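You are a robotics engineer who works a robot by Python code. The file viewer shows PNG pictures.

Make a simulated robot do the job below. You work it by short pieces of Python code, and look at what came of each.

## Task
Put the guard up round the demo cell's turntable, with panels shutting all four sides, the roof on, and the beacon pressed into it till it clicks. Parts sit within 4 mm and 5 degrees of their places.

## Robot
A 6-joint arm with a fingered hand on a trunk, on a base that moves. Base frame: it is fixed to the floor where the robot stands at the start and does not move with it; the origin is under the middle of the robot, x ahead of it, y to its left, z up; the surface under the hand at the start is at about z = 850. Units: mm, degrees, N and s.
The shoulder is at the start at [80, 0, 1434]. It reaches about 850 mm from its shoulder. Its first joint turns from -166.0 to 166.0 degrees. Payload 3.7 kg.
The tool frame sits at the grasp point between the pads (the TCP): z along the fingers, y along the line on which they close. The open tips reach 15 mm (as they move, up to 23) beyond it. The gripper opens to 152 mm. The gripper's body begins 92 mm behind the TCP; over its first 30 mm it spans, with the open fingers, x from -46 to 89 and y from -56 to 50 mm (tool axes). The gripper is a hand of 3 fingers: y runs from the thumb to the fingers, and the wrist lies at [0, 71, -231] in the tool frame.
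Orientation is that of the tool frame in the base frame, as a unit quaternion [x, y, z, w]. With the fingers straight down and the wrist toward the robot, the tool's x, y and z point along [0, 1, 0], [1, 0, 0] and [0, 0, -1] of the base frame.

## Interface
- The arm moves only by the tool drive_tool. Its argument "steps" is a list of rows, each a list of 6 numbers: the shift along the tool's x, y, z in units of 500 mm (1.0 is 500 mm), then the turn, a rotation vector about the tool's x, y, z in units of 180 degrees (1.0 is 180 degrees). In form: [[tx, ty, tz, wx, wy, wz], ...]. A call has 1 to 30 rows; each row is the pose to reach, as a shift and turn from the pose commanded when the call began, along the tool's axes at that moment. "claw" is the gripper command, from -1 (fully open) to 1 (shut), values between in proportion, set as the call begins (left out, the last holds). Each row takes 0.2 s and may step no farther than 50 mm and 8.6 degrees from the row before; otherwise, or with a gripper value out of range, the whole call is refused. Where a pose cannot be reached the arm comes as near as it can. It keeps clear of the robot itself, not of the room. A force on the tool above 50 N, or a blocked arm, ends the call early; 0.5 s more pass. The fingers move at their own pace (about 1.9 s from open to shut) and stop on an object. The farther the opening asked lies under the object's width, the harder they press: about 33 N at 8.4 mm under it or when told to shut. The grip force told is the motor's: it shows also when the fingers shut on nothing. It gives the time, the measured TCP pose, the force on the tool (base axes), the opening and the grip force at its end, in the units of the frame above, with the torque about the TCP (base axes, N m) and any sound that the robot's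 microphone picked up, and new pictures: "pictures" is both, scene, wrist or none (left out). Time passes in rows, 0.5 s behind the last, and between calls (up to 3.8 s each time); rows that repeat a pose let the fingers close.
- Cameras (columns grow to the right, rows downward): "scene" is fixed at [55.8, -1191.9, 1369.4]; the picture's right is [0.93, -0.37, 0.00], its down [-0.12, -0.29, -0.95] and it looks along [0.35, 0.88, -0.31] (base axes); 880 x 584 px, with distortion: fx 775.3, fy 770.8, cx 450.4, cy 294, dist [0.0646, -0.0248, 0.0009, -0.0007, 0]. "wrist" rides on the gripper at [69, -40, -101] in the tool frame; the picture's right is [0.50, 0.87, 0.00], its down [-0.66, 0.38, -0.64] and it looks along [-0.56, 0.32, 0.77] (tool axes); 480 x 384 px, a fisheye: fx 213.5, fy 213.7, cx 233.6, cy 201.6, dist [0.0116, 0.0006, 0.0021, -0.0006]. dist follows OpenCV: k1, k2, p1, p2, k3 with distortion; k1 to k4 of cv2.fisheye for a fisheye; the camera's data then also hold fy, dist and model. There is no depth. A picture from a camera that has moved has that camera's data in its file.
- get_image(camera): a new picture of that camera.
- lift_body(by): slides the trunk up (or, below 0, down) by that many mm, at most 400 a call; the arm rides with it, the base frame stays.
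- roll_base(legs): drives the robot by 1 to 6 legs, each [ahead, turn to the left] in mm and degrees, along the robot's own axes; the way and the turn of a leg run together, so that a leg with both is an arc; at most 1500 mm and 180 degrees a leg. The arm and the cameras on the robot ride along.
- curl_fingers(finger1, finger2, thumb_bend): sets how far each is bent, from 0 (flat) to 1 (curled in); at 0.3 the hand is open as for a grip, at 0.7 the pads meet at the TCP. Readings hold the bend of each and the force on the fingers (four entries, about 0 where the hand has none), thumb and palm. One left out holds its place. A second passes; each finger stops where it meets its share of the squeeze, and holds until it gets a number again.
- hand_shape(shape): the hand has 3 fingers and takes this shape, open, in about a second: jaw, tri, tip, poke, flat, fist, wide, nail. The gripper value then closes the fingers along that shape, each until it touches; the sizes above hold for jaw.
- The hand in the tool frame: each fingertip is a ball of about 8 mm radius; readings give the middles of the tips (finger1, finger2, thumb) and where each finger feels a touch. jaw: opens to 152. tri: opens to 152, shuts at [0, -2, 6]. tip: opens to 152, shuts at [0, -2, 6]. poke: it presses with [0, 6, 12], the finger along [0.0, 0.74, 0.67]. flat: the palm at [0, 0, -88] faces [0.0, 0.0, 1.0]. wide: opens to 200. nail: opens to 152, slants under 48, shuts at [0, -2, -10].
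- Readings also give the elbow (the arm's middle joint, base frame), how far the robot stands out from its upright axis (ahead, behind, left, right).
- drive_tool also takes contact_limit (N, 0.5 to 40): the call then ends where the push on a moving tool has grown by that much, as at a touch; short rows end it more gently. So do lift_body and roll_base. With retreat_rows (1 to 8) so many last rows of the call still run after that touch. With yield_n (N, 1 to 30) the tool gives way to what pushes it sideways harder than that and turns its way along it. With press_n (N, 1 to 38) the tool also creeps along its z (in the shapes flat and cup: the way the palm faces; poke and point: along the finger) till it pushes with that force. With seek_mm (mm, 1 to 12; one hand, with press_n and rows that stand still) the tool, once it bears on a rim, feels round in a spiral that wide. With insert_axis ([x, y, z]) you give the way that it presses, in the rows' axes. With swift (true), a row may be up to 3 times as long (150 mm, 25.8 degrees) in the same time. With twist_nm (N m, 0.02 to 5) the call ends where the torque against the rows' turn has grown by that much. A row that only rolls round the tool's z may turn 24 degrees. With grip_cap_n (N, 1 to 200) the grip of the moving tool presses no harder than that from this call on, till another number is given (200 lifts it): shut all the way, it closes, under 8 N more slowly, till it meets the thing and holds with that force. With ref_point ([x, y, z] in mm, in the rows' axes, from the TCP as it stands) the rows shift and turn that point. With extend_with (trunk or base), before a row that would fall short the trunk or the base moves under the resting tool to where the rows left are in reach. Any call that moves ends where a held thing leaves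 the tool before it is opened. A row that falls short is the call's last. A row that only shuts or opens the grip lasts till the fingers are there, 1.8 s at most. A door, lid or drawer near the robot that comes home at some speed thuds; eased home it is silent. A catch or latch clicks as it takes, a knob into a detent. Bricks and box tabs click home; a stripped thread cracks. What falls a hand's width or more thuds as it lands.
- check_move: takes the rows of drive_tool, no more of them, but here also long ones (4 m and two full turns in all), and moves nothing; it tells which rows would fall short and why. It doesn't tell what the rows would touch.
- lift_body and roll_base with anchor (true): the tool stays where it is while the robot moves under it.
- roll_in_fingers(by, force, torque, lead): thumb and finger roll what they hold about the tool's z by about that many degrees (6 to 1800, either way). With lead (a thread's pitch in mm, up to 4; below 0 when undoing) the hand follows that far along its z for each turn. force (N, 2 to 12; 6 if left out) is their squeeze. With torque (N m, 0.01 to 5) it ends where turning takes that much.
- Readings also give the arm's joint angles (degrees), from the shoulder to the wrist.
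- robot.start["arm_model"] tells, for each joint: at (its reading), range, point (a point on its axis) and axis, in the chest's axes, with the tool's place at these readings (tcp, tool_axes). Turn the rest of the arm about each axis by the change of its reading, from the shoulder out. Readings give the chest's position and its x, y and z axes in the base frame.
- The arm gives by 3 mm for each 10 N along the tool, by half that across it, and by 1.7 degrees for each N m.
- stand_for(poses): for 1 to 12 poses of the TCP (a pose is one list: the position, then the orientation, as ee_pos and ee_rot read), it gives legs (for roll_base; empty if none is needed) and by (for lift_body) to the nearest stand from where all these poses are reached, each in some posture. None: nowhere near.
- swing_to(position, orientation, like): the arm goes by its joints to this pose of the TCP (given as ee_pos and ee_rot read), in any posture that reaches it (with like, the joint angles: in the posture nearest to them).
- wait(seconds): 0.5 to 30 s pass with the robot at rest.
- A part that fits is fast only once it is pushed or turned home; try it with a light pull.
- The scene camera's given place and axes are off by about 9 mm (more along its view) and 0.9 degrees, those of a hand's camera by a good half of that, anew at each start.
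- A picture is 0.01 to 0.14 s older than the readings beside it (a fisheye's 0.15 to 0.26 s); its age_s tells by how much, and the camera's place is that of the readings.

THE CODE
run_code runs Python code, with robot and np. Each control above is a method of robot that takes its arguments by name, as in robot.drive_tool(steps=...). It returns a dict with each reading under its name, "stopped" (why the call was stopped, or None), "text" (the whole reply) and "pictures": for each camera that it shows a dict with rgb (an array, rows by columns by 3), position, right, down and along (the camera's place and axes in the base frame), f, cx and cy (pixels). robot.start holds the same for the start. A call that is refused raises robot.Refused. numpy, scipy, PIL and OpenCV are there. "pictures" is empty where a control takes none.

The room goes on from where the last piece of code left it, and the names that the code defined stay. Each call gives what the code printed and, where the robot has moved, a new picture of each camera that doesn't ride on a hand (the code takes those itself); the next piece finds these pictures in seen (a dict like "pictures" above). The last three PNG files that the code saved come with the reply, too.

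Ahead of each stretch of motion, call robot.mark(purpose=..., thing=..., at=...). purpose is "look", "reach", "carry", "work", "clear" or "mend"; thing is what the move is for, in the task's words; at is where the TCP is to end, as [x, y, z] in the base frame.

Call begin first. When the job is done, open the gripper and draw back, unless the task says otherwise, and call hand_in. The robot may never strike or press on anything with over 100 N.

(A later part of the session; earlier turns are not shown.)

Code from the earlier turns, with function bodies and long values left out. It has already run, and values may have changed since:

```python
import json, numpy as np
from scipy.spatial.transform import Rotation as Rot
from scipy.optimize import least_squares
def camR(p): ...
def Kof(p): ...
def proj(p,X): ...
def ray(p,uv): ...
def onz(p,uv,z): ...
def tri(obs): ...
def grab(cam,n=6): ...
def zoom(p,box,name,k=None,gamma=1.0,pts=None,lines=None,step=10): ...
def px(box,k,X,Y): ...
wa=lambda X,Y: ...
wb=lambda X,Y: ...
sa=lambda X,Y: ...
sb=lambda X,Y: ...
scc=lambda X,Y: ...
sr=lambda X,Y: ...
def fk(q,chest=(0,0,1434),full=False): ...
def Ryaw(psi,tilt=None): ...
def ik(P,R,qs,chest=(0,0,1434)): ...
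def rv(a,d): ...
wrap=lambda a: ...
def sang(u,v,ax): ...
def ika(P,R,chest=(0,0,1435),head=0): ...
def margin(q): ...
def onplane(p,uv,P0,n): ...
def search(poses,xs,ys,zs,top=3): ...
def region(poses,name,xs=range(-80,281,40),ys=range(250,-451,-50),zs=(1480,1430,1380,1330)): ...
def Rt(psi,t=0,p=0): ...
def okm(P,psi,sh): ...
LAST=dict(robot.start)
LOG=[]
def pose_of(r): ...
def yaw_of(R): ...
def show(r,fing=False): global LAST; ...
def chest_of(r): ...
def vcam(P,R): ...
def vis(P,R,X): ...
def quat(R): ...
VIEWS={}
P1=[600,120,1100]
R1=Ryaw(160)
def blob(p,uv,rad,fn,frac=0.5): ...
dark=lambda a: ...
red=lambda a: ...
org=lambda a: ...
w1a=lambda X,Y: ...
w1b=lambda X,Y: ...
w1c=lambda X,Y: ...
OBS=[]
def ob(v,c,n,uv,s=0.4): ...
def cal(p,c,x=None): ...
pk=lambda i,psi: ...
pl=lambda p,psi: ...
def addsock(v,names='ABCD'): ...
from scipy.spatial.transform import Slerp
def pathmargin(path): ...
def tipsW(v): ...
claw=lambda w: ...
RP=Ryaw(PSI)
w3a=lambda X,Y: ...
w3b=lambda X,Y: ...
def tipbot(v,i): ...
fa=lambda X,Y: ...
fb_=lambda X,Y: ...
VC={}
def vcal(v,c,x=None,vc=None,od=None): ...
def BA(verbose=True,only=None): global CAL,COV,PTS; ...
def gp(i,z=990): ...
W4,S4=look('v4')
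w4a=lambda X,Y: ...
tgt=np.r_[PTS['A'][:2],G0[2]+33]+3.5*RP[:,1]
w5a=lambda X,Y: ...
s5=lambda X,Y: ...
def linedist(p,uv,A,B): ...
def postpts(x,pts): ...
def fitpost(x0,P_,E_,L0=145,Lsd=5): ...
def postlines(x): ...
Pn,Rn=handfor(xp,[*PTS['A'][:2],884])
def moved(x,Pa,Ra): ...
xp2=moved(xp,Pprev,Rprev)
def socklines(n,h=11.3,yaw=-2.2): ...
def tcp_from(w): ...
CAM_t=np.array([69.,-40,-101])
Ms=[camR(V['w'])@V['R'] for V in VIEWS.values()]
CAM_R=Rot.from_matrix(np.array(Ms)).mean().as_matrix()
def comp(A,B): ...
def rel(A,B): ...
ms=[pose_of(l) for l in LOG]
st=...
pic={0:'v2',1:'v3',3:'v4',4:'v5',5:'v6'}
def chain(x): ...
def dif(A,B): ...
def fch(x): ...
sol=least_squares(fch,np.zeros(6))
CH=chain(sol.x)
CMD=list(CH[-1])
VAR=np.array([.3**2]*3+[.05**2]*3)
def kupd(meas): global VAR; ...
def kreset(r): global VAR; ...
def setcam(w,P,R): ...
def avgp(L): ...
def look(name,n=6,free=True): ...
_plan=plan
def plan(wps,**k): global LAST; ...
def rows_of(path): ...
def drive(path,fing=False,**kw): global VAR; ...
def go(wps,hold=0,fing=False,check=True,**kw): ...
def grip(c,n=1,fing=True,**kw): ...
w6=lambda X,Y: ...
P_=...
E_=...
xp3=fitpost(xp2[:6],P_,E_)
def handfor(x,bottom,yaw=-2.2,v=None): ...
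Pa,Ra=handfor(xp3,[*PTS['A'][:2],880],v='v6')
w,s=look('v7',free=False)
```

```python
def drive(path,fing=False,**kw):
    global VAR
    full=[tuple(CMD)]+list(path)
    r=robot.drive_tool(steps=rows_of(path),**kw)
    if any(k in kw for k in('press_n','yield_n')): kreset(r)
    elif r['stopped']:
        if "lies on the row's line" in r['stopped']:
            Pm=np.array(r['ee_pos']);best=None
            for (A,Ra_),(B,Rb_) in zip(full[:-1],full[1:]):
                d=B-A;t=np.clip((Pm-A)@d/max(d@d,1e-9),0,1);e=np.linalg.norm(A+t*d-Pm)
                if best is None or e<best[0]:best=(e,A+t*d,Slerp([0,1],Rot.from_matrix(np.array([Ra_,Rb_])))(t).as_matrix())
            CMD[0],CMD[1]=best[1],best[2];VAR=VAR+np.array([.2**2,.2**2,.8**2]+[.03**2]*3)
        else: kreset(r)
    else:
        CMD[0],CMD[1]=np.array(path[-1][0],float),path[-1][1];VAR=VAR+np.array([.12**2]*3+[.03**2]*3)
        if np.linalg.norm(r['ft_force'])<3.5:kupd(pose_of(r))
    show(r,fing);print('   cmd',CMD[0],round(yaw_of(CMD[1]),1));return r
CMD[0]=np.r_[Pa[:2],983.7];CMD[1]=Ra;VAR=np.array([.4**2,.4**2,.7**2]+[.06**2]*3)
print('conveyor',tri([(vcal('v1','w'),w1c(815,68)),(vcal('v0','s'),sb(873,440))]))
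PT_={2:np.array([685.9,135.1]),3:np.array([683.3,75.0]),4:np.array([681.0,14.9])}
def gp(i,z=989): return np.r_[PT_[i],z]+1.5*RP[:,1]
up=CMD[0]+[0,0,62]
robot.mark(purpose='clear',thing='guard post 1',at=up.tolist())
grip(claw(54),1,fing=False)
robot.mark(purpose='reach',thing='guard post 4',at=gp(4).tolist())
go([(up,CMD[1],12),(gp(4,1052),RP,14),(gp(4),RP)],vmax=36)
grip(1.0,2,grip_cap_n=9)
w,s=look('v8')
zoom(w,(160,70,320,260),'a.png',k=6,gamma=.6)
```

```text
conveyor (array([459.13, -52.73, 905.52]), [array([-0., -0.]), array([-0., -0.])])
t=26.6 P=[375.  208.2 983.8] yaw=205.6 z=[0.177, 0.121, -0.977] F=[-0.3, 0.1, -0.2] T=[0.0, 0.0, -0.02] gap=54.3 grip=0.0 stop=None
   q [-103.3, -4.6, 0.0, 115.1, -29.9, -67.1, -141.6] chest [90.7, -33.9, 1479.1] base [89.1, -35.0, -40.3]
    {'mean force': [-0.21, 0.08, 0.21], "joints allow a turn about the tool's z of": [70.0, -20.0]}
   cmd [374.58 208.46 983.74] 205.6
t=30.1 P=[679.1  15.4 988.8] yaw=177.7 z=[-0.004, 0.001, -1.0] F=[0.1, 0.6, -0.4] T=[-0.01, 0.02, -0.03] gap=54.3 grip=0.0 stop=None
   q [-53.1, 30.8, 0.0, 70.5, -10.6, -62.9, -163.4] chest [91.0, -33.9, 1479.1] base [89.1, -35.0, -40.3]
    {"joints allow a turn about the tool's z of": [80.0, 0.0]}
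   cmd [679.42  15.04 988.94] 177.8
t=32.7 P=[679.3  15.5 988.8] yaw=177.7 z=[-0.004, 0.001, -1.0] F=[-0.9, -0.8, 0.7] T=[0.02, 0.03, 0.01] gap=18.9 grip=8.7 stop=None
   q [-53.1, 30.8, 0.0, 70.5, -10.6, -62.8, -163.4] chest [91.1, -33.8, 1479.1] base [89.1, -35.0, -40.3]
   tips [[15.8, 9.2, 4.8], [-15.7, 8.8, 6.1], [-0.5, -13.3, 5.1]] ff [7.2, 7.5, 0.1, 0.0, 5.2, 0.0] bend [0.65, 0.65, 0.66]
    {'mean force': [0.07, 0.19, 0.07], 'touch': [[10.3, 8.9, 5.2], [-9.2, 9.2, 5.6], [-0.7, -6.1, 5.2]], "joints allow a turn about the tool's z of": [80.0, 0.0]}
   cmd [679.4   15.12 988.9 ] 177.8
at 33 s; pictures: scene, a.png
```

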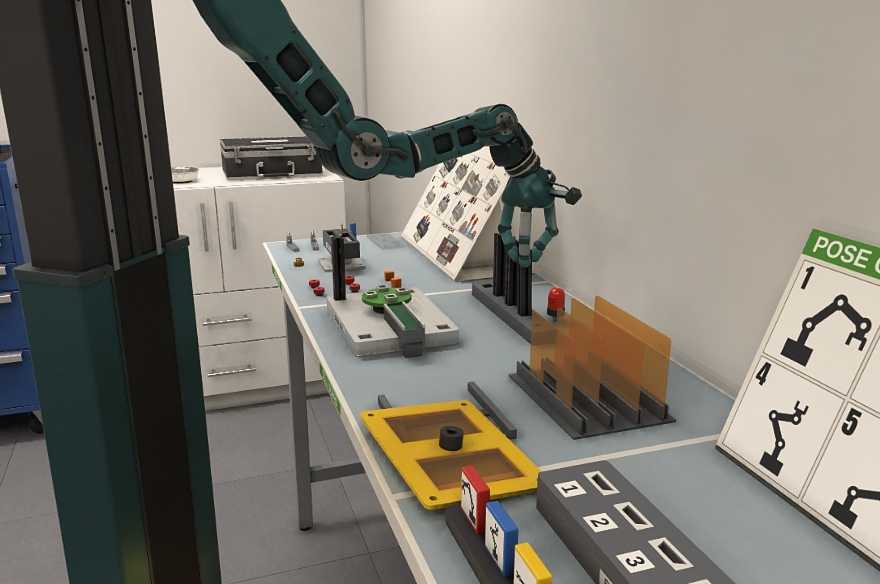

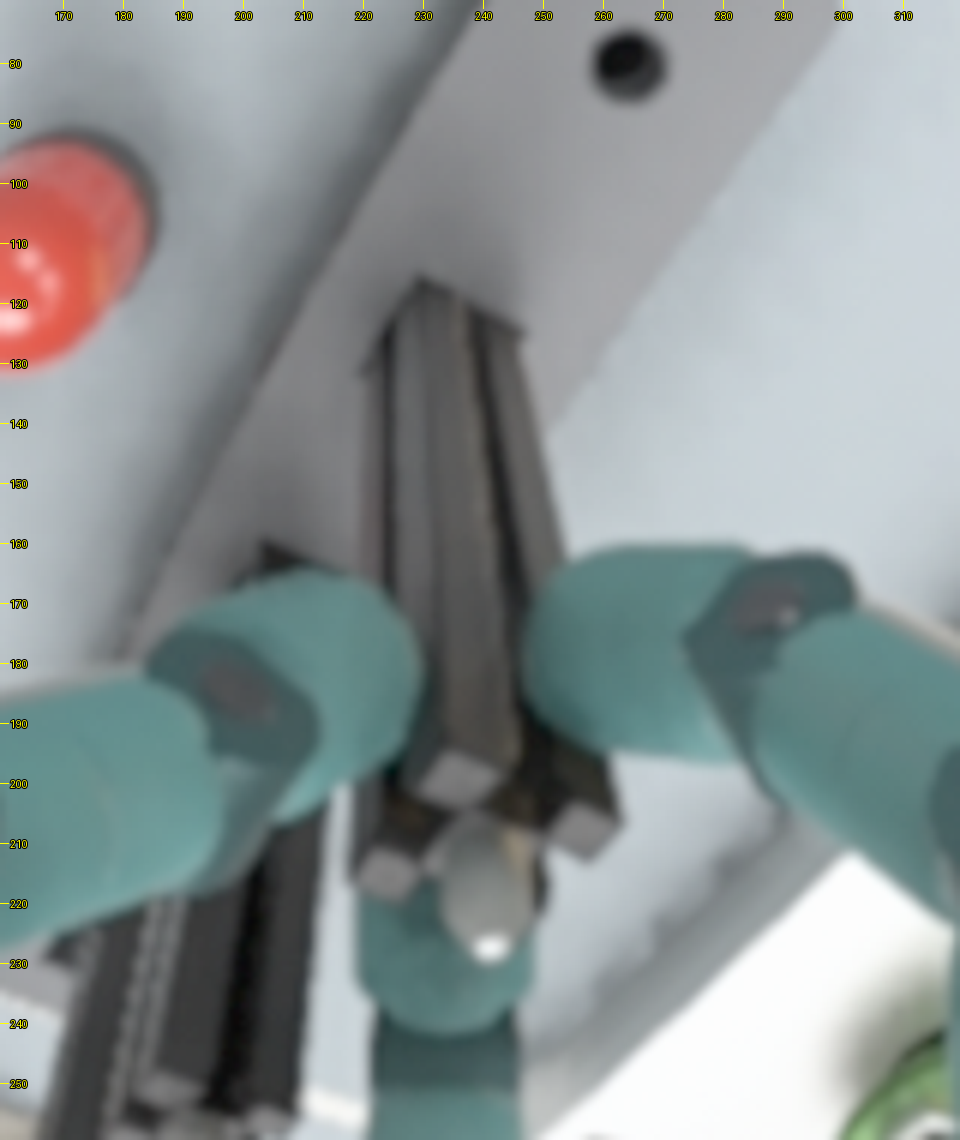

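```python
w8=lambda X,Y:px((160,70),6,X,Y);V=VIEWS['v8']
T=onz(w,[w8(453,752),w8(622,820),w8(352,882)],998.5);tc=(T[1]+T[2])/2
Rm=onz(w,[w8(420,277),w8(527,333),w8(360,372)],875);rc=(Rm[1]+Rm[2])/2
print((T-V['P'])@V['R'],(tc-V['P'])@V['R'],(rc-V['P'])@V['R'],rc)
def post_from(tc,rc,yaw=-2.2):
    z=(tc-rc)/np.linalg.norm(tc-rc);ax=np.cross([0,0,1.],z);Rp=Rot.from_rotvec(ax).as_matrix()@rv(np.array([0,0,1.]),yaw)
    return np.r_[tc,np.degrees(Rot.from_matrix(Rp).as_rotvec()),146.5]
x8=post_from(tc,rc);print(x8)
Ph,Rh=handfor(x8,[*PTS['D'][:2],884],v='v8');print(Ph,Rh[:,2])
G0=CMD[0].copy()
path=plan([(G0+[0,0,66],CMD[1],20),(np.r_[Ph[0]+8,Ph[1],G0[2]+66],Rh,12),(Ph,Rh)],vmax=32)
print(pathmargin(path))
```

```text
[[  8.43  -4.43  -9.24]
 [  9.43  13.92  -9.2 ]
 [-11.12  -4.79  -9.21]] [-0.85  4.56 -9.21] [  0.82  -2.02 114.28] [681.3   14.91 875.  ]
[675.03  16.68 998.5   -0.76  -2.92  -2.2  146.5 ]
[ 377.44    5.18 1020.92] [-0.05  0.02 -1.  ]
[np.float64(8.0), np.float64(7.0), np.float64(6.0), np.float64(6.0), np.float64(6.0), np.float64(7.0), np.float64(7.0), np.float64(8.0), np.float64(9.0), np.float64(10.0), np.float64(10.0), np.float64(6.0), np.float64(8.0), np.float64(10.0)]
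at 33 s; pictures: none, as the robot has not moved
```

```python
ax=(tc-rc)/np.linalg.norm(tc-rc)
robot.mark(purpose='carry',thing='guard post 4',at=(Ph-[0,0,32]).tolist())
go([(G0+66*ax,CMD[1],22),(np.r_[Ph[0]+8,Ph[1],G0[2]+66],Rh,12),(Ph,Rh)],vmax=32,fing=True)
def movedv(x,va,vb):
    A,B=VIEWS[va],VIEWS[vb];Q=B['R']@A['R'].T
    return np.r_[B['P']+Q@(x[:3]-A['P']),np.degrees(Rot.from_matrix(Q@Rot.from_rotvec(np.radians(x[3:6])).as_matrix()).as_rotvec()),x[6]]
w,s=look('v9');x9=movedv(x8,'v8','v9')
zoom(w,(190,90,290,240),'a.png',k=8,gamma=.6)
zoom(w,(190,90,290,240),'c.png',k=8,gamma=.6,lines=postlines(x9)+socklines('D'))
zoom(s,(325,225,405,345),'b.png',k=10,gamma=.6,lines=postlines(x9)+socklines('D'))
```

```text
t=36.0 P=[ 377.     5.3 1020.9] yaw=177.7 z=[-0.048, 0.012, -0.999] F=[-0.6, 0.3, -2.0] T=[0.0, -0.01, 0.02] gap=18.5 grip=9.0 stop=None
   q [-68.6, -14.1, 0.0, 137.8, -17.4, -90.3, -154.5] chest [90.9, -33.9, 1479.1] base [89.1, -35.0, -40.3]
   tips [[15.8, 9.2, 4.8], [-15.3, 8.6, 4.6], [-0.5, -13.3, 5.1]] ff [7.6, 7.7, 0.0, 0.0, 4.5, 0.1] bend [0.65, 0.65, 0.67]
    {'touch': [[9.4, 9.0, 5.5], [-10.5, 8.4, 4.5], [0.0, -6.6, 5.1]], "joints allow a turn about the tool's z of": [40.0, -10.0]}
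   cmd [ 377.37    5.2  1020.92] 177.8
at 36 s; pictures: scene, a.png, c.png, b.png
```

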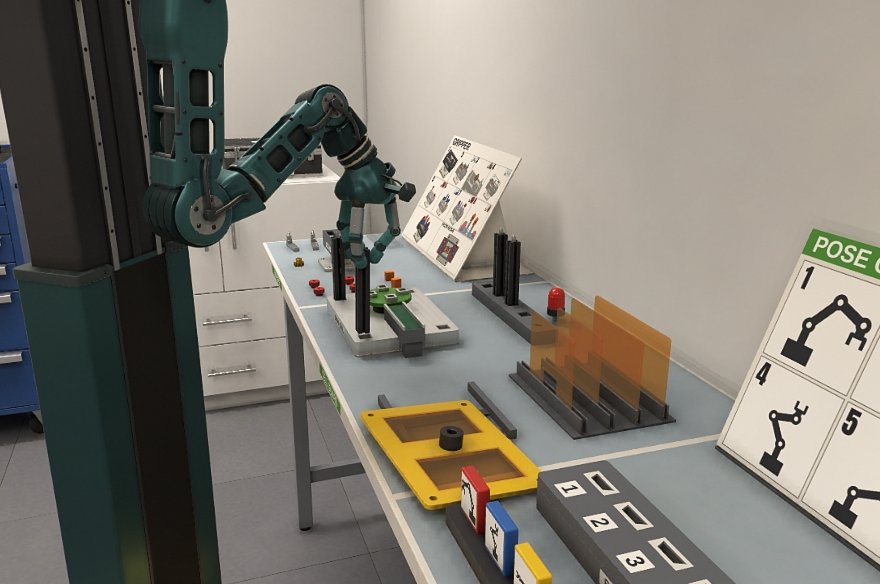

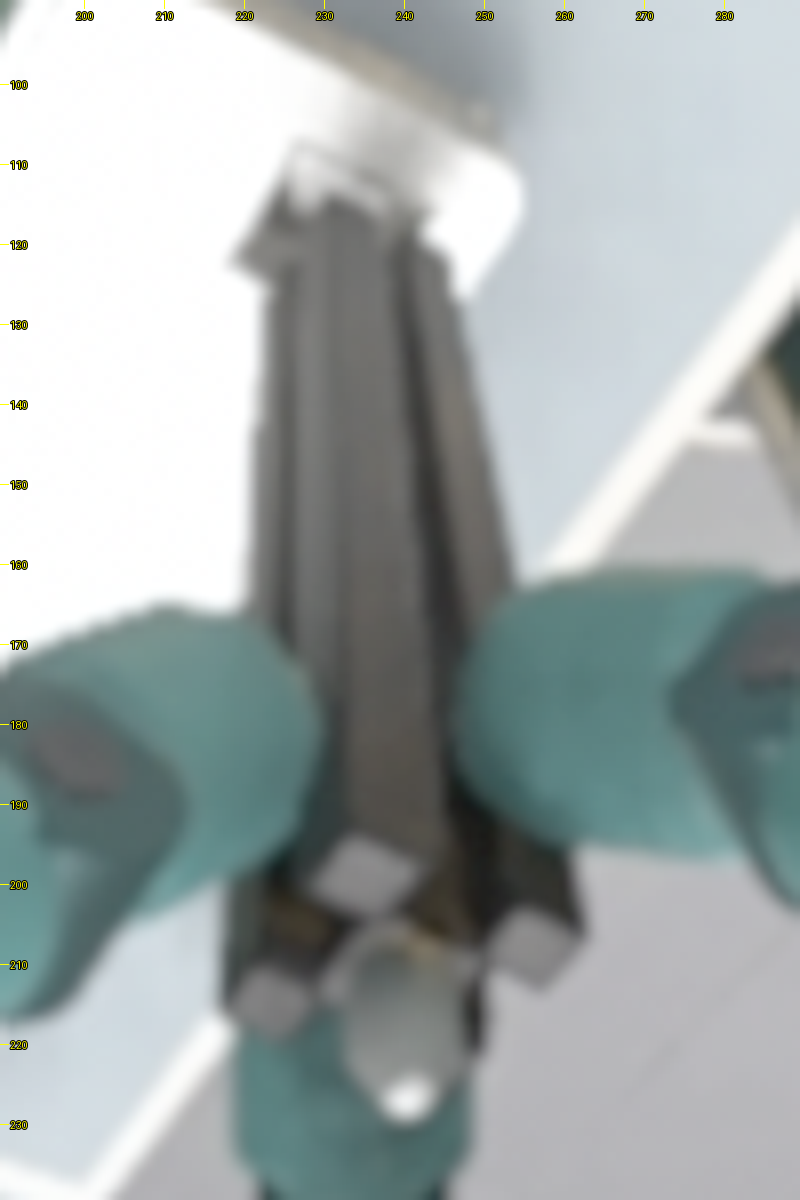

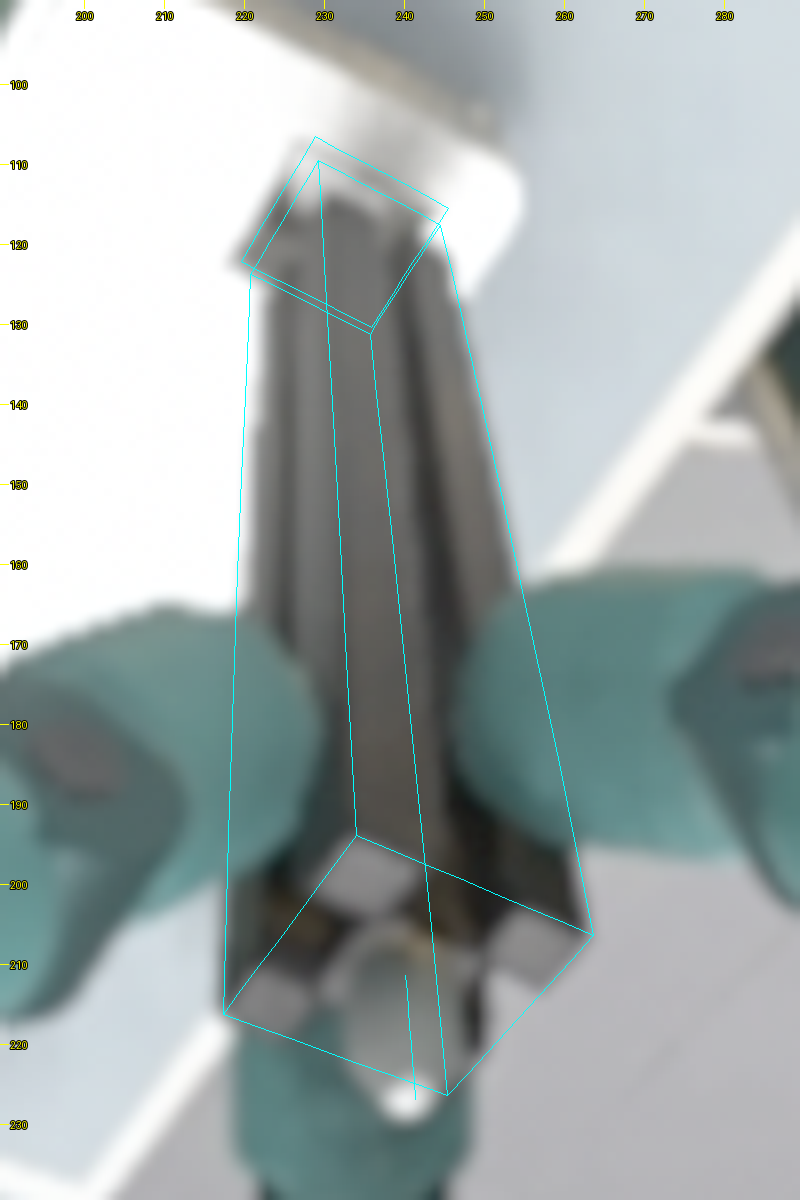

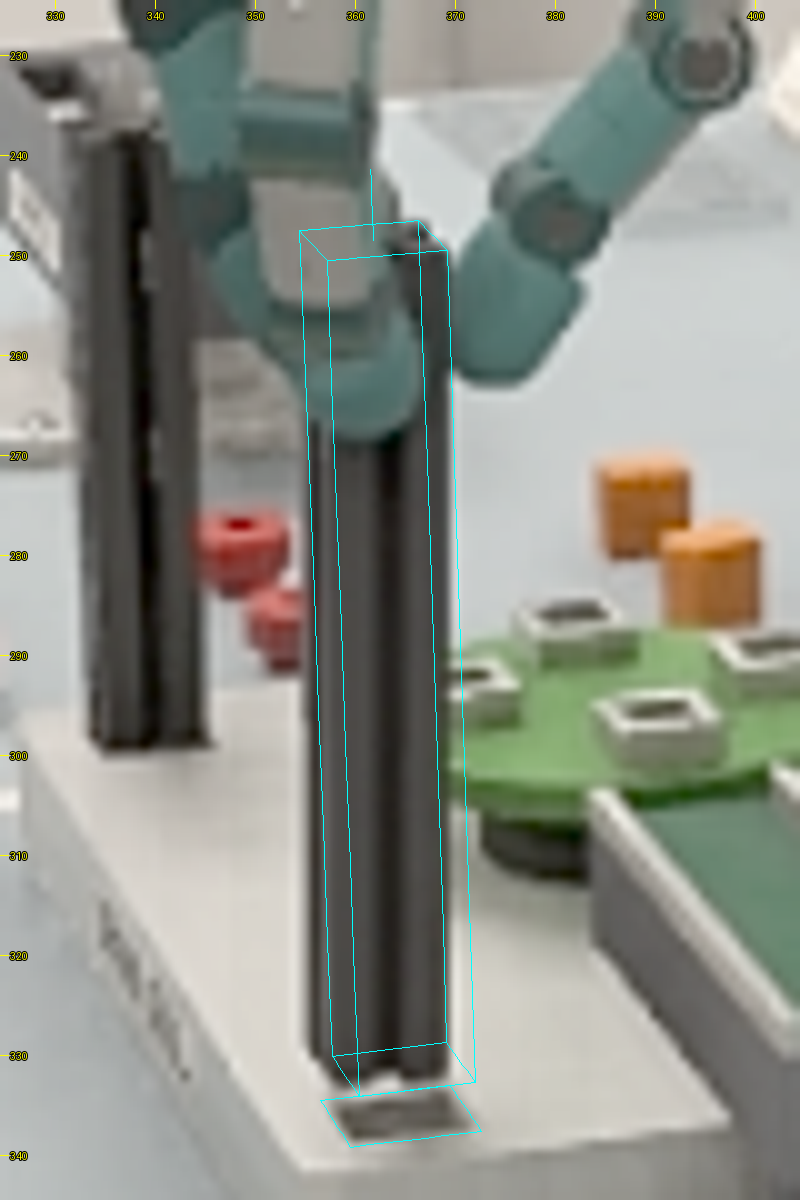

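```python
def mid3(v,a,b,z):
    w=vcal(v,'w');return proj(w,onz(w,[a,b],z).mean(0))[0]
ob('v9','w','D',mid3('v9',w6(225,263),w6(440,213),875),.35)
ob('v7','w','A',mid3('v7',w6(330,360),w6(549,428),875),.4)
ob('v8','w','h4SW',w8(527,333),.6)
ob('v8','w','hole',blob(VIEWS['v8']['w'],w8(630,67),9,dark,.4),.3);ob('v0','w','hole',wb(201,825),.4);ob('v0','s','hole',sa(627,879),.4)
BA(only=lambda n:n in('A','B','C','D','hole'))
w=vcal('v9','w');s=vcal('v9','s');s9=lambda X,Y:px((325,225),10,X,Y)
P_=[(w,w6(405,1100),(0,0,12),1),(w,w6(358,835),(10,-10,0),.7),(w,w6(590,935),(-10,-10,0),.7),(w,w6(225,1012),(10,10,0),.7),(w,w6(328,192),(10,-10,-145),1),(w,w6(449,257),(-10,-10,-145),1),(s,s9(385,1084),(0,-10,-145),1)]
E_=[(w,[w6(260,300),w6(244,600)],'NE',.5),(w,[w6(454,290),w6(519,580)],'SW',.5),(s,[s9(303,500),s9(307,1040)],'NW',.4),(s,[s9(449,400),s9(450,1050)],'SE',.4)]
x9=fitpost(x9[:6],P_,E_,146.5,1);print('bottom-D',postpts(x9,[(0,0,-x9[6])])-PTS['D'])
print('socket seen',onz(w,[w6(225,263),w6(440,213),w6(298,140)],875)-PTS['D'])
```

```text
cal [ 0.52 -1.89 -2.01  0.16  0.26  0.24 -1.96  5.55  4.36  0.19  0.03  0.3 ] 
sd  [0.62 0.72 0.74 0.12 0.12 0.11 3.49 3.55 2.93 0.14 0.14 0.1 ]
v0 [-0.   -0.01  0.3  -0.01  0.01 -0.01]
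v1 [ 0.    0.31 -0.46 -0.01 -0.1   0.05]
v2 [ 0.03 -0.04  0.06  0.03 -0.02  0.07]
v3 [-0.42  0.63  0.29  0.04  0.05 -0.12]
v4 [ 0.94 -0.23 -0.45  0.08  0.03  0.08]
v5 [ 0.54 -0.03  0.24 -0.01 -0.17 -0.06]
v7 [ 0.01 -0.21 -0.07 -0.04 -0.   -0.  ]
v8 [-0.28 -0.12  0.02 -0.02  0.05 -0.02]
v9 [-0.25 -0.24 -0.03 -0.05  0.06  0.  ]
A [382.1  217.55 875.32] +- [0.46 0.47 0.81]
B [522.55 212.14 875.3 ] +- [0.4  0.43 0.81]
C [514.42   1.65 875.31] +- [0.49 0.52 0.81]
D [374.01   7.05 875.32] +- [0.58 0.55 0.82]
hole [678.   -45.02 874.05] +- [0.66 0.7  1.01]
big res [('v0', 'w', 'pin1', [1.6, 0.6])]
res [-0.3  0.9 -0.3 -0.6 -0.8  0.6  0.3 -1.   0.6 -0.2 -0.4 -0.2 -0.3  0.5  0.2  0.4  1.  -0.4 -0.3 -0.5 -0.3 -0.6 -0.5]
x [ 373.38    5.14 1030.95    1.29    1.19   -2.54  146.22] sd [0.48 0.72 0.9  0.37 0.25 1.17 0.94]
bottom-D [[-3.59  1.46  9.48]]
socket seen [[ 12.49  11.08  -0.32]
 [-12.27 -10.54  -0.32]
 [ 11.56 -11.16  -0.32]]
at 36 s; pictures: none, as the robot has not moved
```

```python
def seat(x,v,n,name):
    Pa,Ra=handfor(x,[*PTS[n][:2],880],v=v)
    robot.mark(purpose='carry',thing=name,at=(Pa-[0,0,28]).tolist())
    r=go([(Pa,Ra,0),(Pa-[0,0,31],Ra)],vmax=5,ease=False,contact_limit=5,fing=True)
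    print('foot z',880-(Pa[2]-CMD[0][2]));return r
seat(x9,'v9','D','guard post 4')
w,s=look('v10',free=False)
zoom(w,(190,90,290,240),'a.png',k=8,gamma=.6,lines=socklines('D'))
```

```text
t=38.1 P=[378.1   6.7 987.8] yaw=177.9 z=[-0.03, -0.007, -1.0] F=[-0.6, 0.2, 3.8] T=[0.03, -0.01, -0.02] gap=18.6 grip=8.7 stop=None
   q [-70.7, -16.4, 0.0, 131.5, -19.9, -82.1, -150.8] chest [90.6, -32.9, 1479.5] base [89.1, -35.0, -40.3]
   tips [[15.8, 9.2, 4.8], [-14.6, 8.6, 4.8], [-0.5, -13.3, 5.1]] ff [8.8, 9.2, 0.1, 0.0, 4.8, 0.0] bend [0.65, 0.65, 0.67]
    {'touch': [[10.1, 9.1, 4.8], [-10.5, 8.4, 4.8], [0.1, -7.3, 5.1]], "joints allow a turn about the tool's z of": [50.0, -10.0]}
   cmd [378.31   6.79 985.23] 178.1
foot z 849.0
at 38 s; pictures: scene, a.png
```

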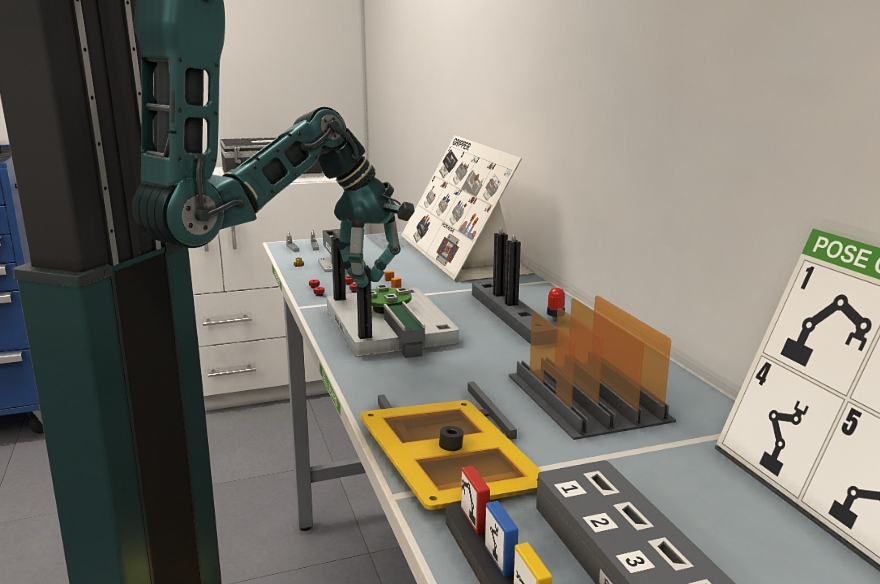

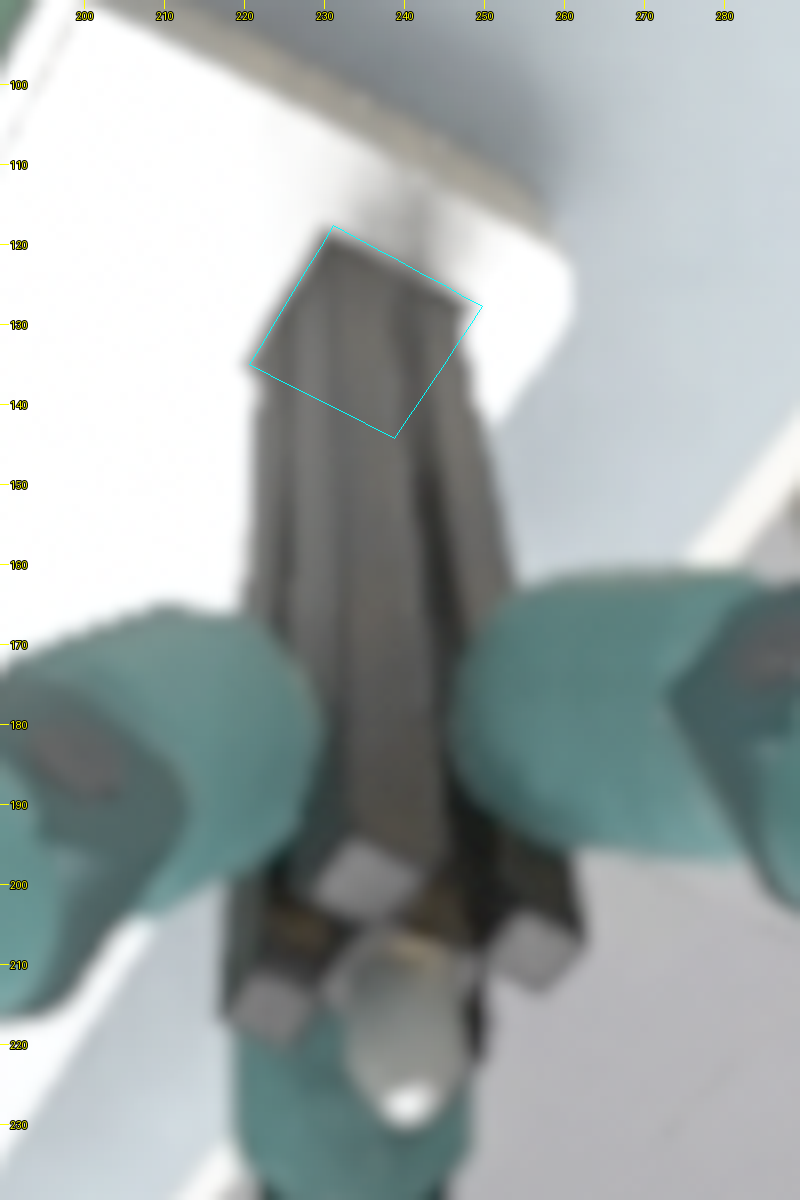

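```python
def gp(i,z=989): return np.r_[PT_[i],z]-3.0*RP[:,1]
def release(name,dz=62,wd=54):
    up=CMD[0]+[0,0,dz];robot.mark(purpose='clear',thing=name,at=up.tolist());grip(claw(wd),1,fing=False);return up
PT_={2:np.array([686.1,135.3]),3:np.array([683.5,75.2])}
up=release('guard post 4',64)
robot.mark(purpose='reach',thing='guard post 3',at=gp(3).tolist())
go([(up,CMD[1],12),(gp(3,1050),RP,14),(gp(3),RP)],vmax=36)
grip(1.0,2,grip_cap_n=9)
w,s=look('v11')
zoom(w,(160,70,320,260),'a.png',k=6,gamma=.6)
```

```text
t=40.2 P=[378.2   6.7 987.6] yaw=177.9 z=[-0.033, -0.006, -0.999] F=[0.0, 0.6, 0.2] T=[0.01, 0.0, -0.02] gap=53.1 grip=0.1 stop=None
   q [-70.8, -16.3, 0.0, 131.5, -19.9, -82.3, -150.8] chest [91.0, -33.2, 1479.1] base [89.1, -35.0, -40.3]
    {'mean force': [0.16, 0.18, 0.5], "joints allow a turn about the tool's z of": [50.0, -10.0]}
   cmd [378.29   6.77 985.63] 178.0
t=43.5 P=[687.4  75.  989.8] yaw=177.9 z=[-0.004, -0.001, -1.0] F=[0.1, -1.1, -0.6] T=[0.01, 0.01, 0.01] gap=53.3 grip=0.1 stop=None
   q [-59.7, 36.0, 0.0, 60.9, -15.8, -60.1, -155.3] chest [91.3, -33.0, 1479.1] base [89.1, -35.0, -40.3]
    {"joints allow a turn about the tool's z of": [60.0, -10.0]}
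   cmd [686.63  75.07 989.13] 177.8
t=45.8 P=[687.   75.  989.5] yaw=177.9 z=[-0.004, -0.001, -1.0] F=[0.3, -0.1, -0.7] T=[-0.01, 0.03, 0.04] gap=13.8 grip=8.6 stop=None
   q [-59.7, 36.0, 0.0, 61.1, -15.8, -60.1, -155.2] chest [91.3, -33.0, 1479.1] base [89.1, -35.0, -40.3]
   tips [[16.8, 10.3, 6.7], [-14.4, 8.6, 6.5], [0.5, -10.2, 5.2]] ff [8.0, 7.7, 0.0, 0.1, 4.8, 0.1] bend [0.64, 0.65, 0.68]
    {'mean force': [-0.02, -0.02, 0.08], 'touch': [[10.4, 9.5, 6.1], [-8.5, 8.9, 6.7], [-1.3, -3.4, 4.6]], "joints allow a turn about the tool's z of": [60.0, -10.0]}
   cmd [686.68  75.06 989.18] 177.8
at 46 s; pictures: scene, a.png
```

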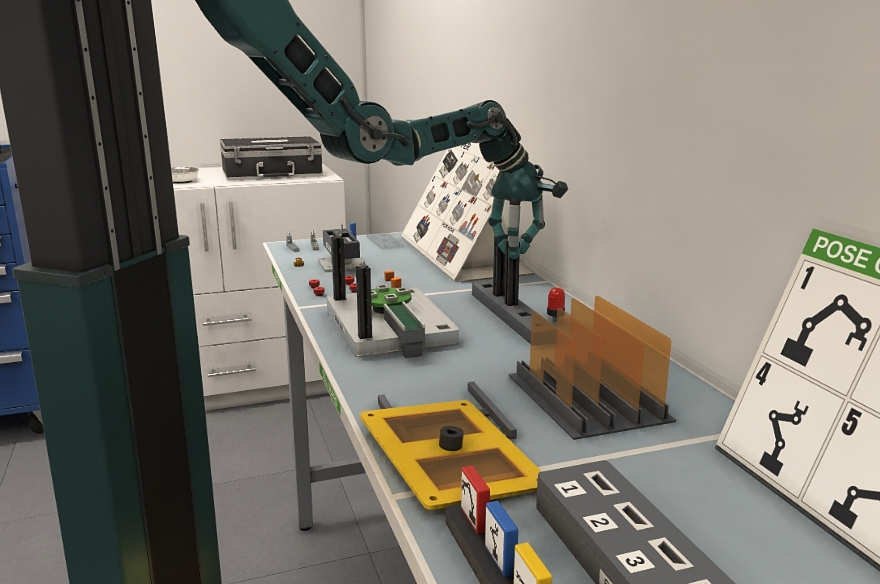

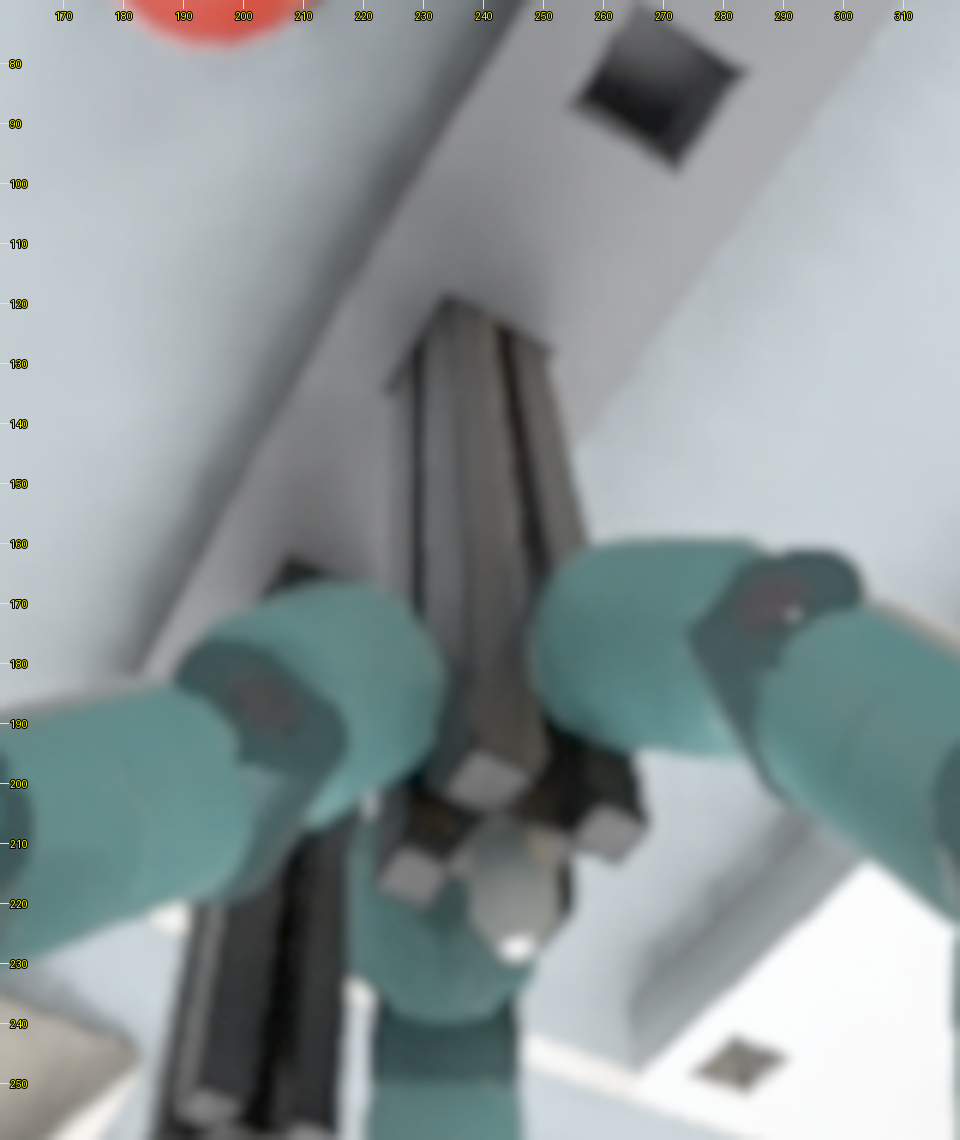

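```python
def inhand(v,top,rim,relax=0.6):
    w=vcal(v,'w');V=VIEWS[v]
    T=onz(w,[w8(*a) for a in top],998.5);tc=T.mean(0);Rm=onz(w,[w8(*a) for a in rim],875);rc=Rm.mean(0)
    print('top',(tc-V['P'])@V['R'],'rim',(rc-V['P'])@V['R'],rc)
    rc2=rc.copy();rc2[:2]+=relax*(tc-rc)[:2];return post_from(tc,rc2),(tc-rc)/np.linalg.norm(tc-rc)
ob('v11','w','B',blob(VIEWS['v11']['w'],w8(740,1064),10,dark,.35),.35)
x11,ax=inhand('v11',[(650,822),(378,880)],[(556,350),(385,392)])
Ph,Rh=handfor(x11,[*PTS['C'][:2],884],v='v11');G0=CMD[0].copy()
robot.mark(purpose='carry',thing='guard post 3',at=(Ph-[0,0,32]).tolist())
go([(G0+48*ax,CMD[1],16),(np.r_[Ph[:2]+[10,5],G0[2]+45],Rh,10),(Ph,Rh)],vmax=30,fing=True)
w,s=look('v12');x12=movedv(x11,'v11','v12')
zoom(w,(190,90,290,240),'a.png',k=8,gamma=.6)
zoom(w,(190,90,290,240),'c.png',k=8,gamma=.6,lines=postlines(x12)+socklines('C'))
zoom(s,(405,220,485,340),'b.png',k=10,gamma=.6,lines=postlines(x12)+socklines('C'))
```

```text
top [ 0.72  7.11 -9.33] rim [  0.14   4.22 114.17] [682.35  75.39 875.  ]
t=48.1 P=[ 520.5    2.1 1021.5] yaw=177.9 z=[-0.004, -0.004, -1.0] F=[0.3, 0.0, -1.7] T=[-0.02, -0.02, -0.04] gap=13.8 grip=9.0 stop=None
   q [-57.2, 6.4, 0.0, 115.8, -12.2, -84.3, -164.1] chest [91.2, -33.1, 1479.1] base [89.1, -35.0, -40.3]
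   tips [[16.8, 10.3, 6.7], [-13.9, 7.8, 5.8], [0.0, -9.3, 5.0]] ff [8.7, 8.3, 0.0, 0.0, 4.2, 0.0] bend [0.64, 0.66, 0.68]
    {'touch': [[11.0, 10.1, 6.2], [-8.7, 8.9, 5.6], [-0.6, -3.1, 4.5]], "joints allow a turn about the tool's z of": [70.0, 0.0]}
   cmd [ 521.25    1.9  1021.14] 177.8
at 48 s; pictures: scene, a.png, c.png, b.png
```

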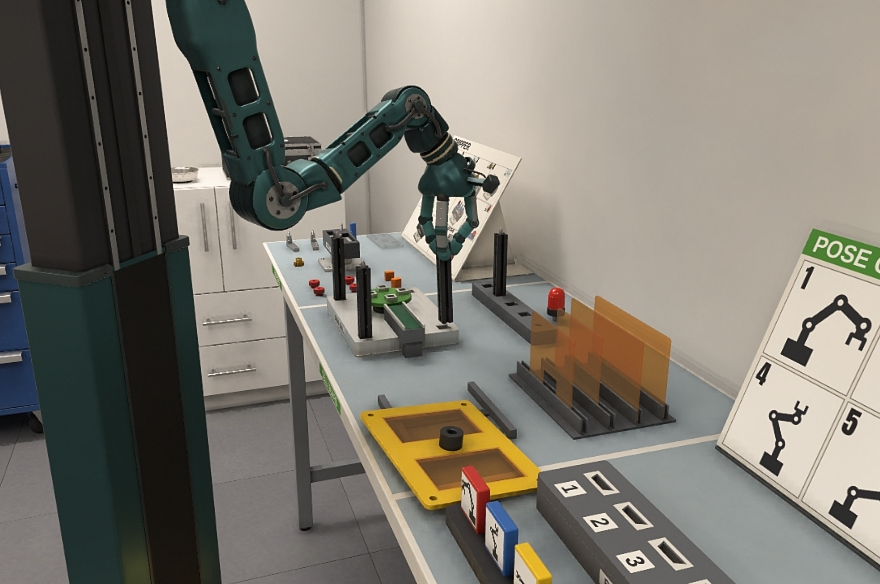

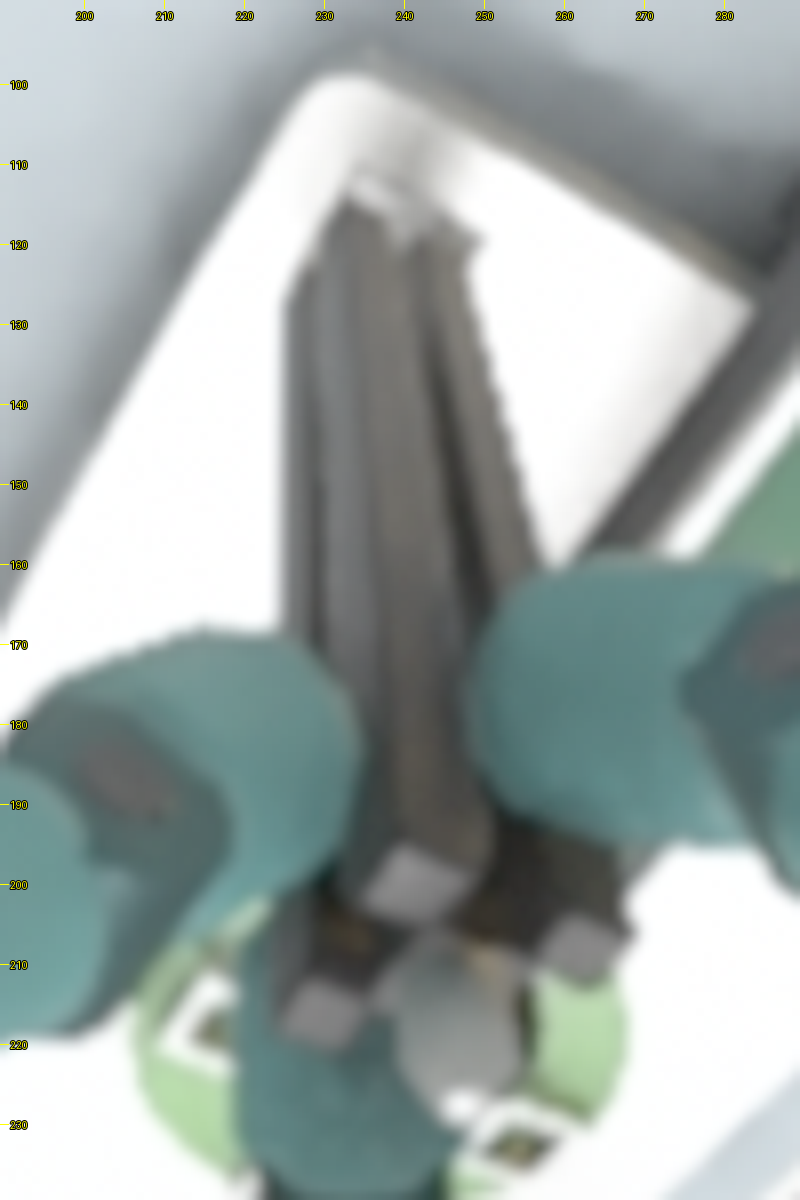

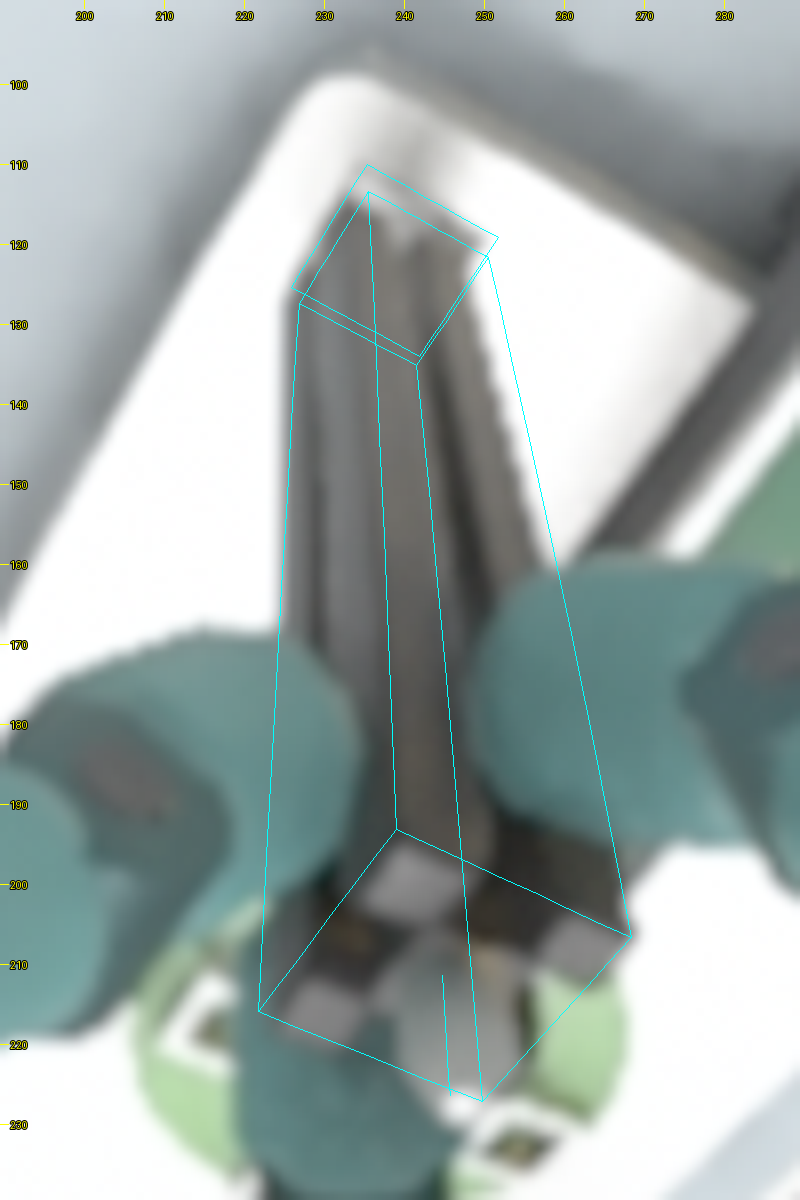

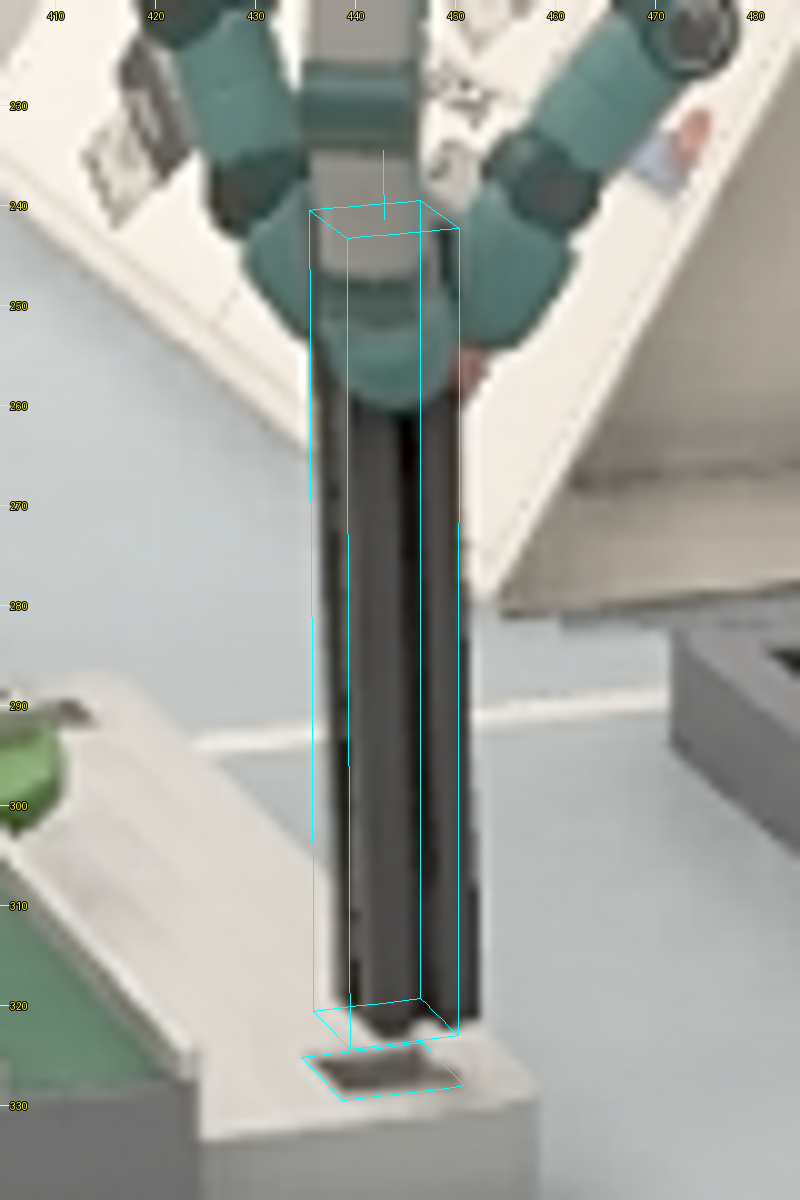

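```python
ob('v12','w','C',mid3('v12',w6(283,302),w6(486,242),875),.4)
ob('v12','w','nN',w6(216,1026),.5);ob('v12','w','nW',w6(516,1148),.5);ob('v0','w','nW',wa(190,598),.5);ob('v0','s','nW',sb(445,184),.4)
OBS[:]=[o for o in OBS if not(o[0]=='v12' and o[2]=='nN')];ob('v12','w','nE',w6(216,1026),.6)
BA(only=lambda n:n in('A','B','C','D'))
w=vcal('v12','w');s=vcal('v12','s');s12=lambda X,Y:px((405,220),10,X,Y)
P_=[(w,w6(462,1106),(0,0,12),1),(w,w6(405,845),(10,-10,0),.7),(w,w6(635,937),(-10,-10,0),.7),(w,w6(278,1020),(10,10,0),.7),(w,w6(353,198),(10,-10,-145),1),(w,w6(467,262),(-10,-10,-145),1),(s,s12(425,1030),(0,-10,-145),1)]
E_=[(w,[w6(282,320),w6(278,620)],'NE',.5),(w,[w6(472,290),w6(542,560)],'SW',.5),(s,[s12(322,480),s12(333,980)],'NW',.4),(s,[s12(463,480),s12(480,980)],'SE',.4)]
x12=fitpost(x12[:6],P_,E_,146.5,1);d=postpts(x12,[(0,0,-x12[6])])[0]-PTS['C'];print('bottom-C',d)
if np.abs(d[:2]).max()<6 and abs(x12[5]+2.2)<6:
    seat(x12,'v12','C','guard post 3')
    w,s=look('v13',free=False);zoom(w,(190,90,290,240),'a.png',k=6,gamma=.6,lines=socklines('C'))
```

```text
cal [ 0.56 -1.92 -1.76  0.16  0.24  0.28 -1.25  4.93  6.25  0.2   0.06  0.29] 
sd  [0.62 0.71 0.72 0.11 0.11 0.1  3.4  3.51 2.84 0.14 0.13 0.1 ]
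v0 [-0.04 -0.02  0.28 -0.01  0.01 -0.03]
v1 [ 0.06  0.38 -0.48  0.01 -0.09  0.02]
v11 [ 0.14  0.02 -0.11 -0.02 -0.05 -0.04]
v12 [-0.55 -0.7   0.08 -0.07  0.09  0.16]
v2 [ 0.02  0.04  0.06  0.06 -0.01  0.06]
v3 [-0.45  0.71  0.3   0.04  0.07 -0.16]
v4 [ 0.88 -0.14 -0.39  0.08  0.03  0.07]
v5 [ 0.66 -0.04  0.26 -0.01 -0.2  -0.06]
v7 [ 0.1  -0.17 -0.07 -0.03 -0.02 -0.  ]
v8 [-0.29 -0.02  0.04 -0.01  0.05 -0.02]
v9 [-0.08 -0.1  -0.02 -0.02  0.02  0.  ]
A [382.27 217.5  875.58] +- [0.46 0.47 0.8 ]
B [522.52 212.21 875.57] +- [0.4  0.42 0.8 ]
C [514.56   2.05 875.59] +- [0.46 0.5  0.8 ]
D [374.35   7.32 875.58] +- [0.54 0.54 0.8 ]
big res [('v0', 'w', 'pin1', [1.6, 0.7]), ('v12', 'w', 'nE', [1.4, 1.0])]
res [-0.9  0.3 -0.1 -0.3 -1.2  1.1  0.5 -2.1  0.7 -1.4 -1.6 -0.4 -1.6 -0.2  0.3  2.   2.1 -0.8 -1.4 -2.  -0.8 -0.1 -1.1]
x [ 513.31    0.5  1031.87    0.19   -1.83   -1.33  145.63] sd [0.61 0.86 1.12 0.52 0.37 1.47 1.28]
bottom-C [ 3.4  -1.13 10.72]
t=50.4 P=[522.7   3.  988.4] yaw=176.8 z=[-0.04, -0.005, -0.999] F=[-0.6, -1.0, -0.3] T=[-0.02, 0.02, 0.02] gap=14.9 grip=9.0 stop=stopped in row 8: the force on the tool changed by as much as was asked; the commanded pose now lies on the row's line, as far along as the tool got
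   q [-57.1, 6.1, 0.0, 108.9, -12.6, -79.3, -161.9] chest [90.8, -35.0, 1479.9] base [89.1, -35.0, -40.3]
   tips [[17.3, 9.4, 4.7], [-15.4, 8.0, 5.0], [0.0, -9.3, 5.0]] ff [9.8, 10.1, 0.0, 0.1, 2.8, 0.0] bend [0.65, 0.66, 0.68]
    {'touch': [[10.0, 9.9, 5.0], [-8.7, 9.0, 6.0], [-0.5, -2.9, 4.7]], "joints allow a turn about the tool's z of": [70.0, -10.0], 'stopped in row 8': "the force on the tool changed by as much as was asked; the commanded pose now lies on the row's line, as far along as the tool got"}
   cmd [522.32   3.38 988.4 ] 177.0
foot z 853.6458030762634
at 50 s; pictures: scene, a.png
```

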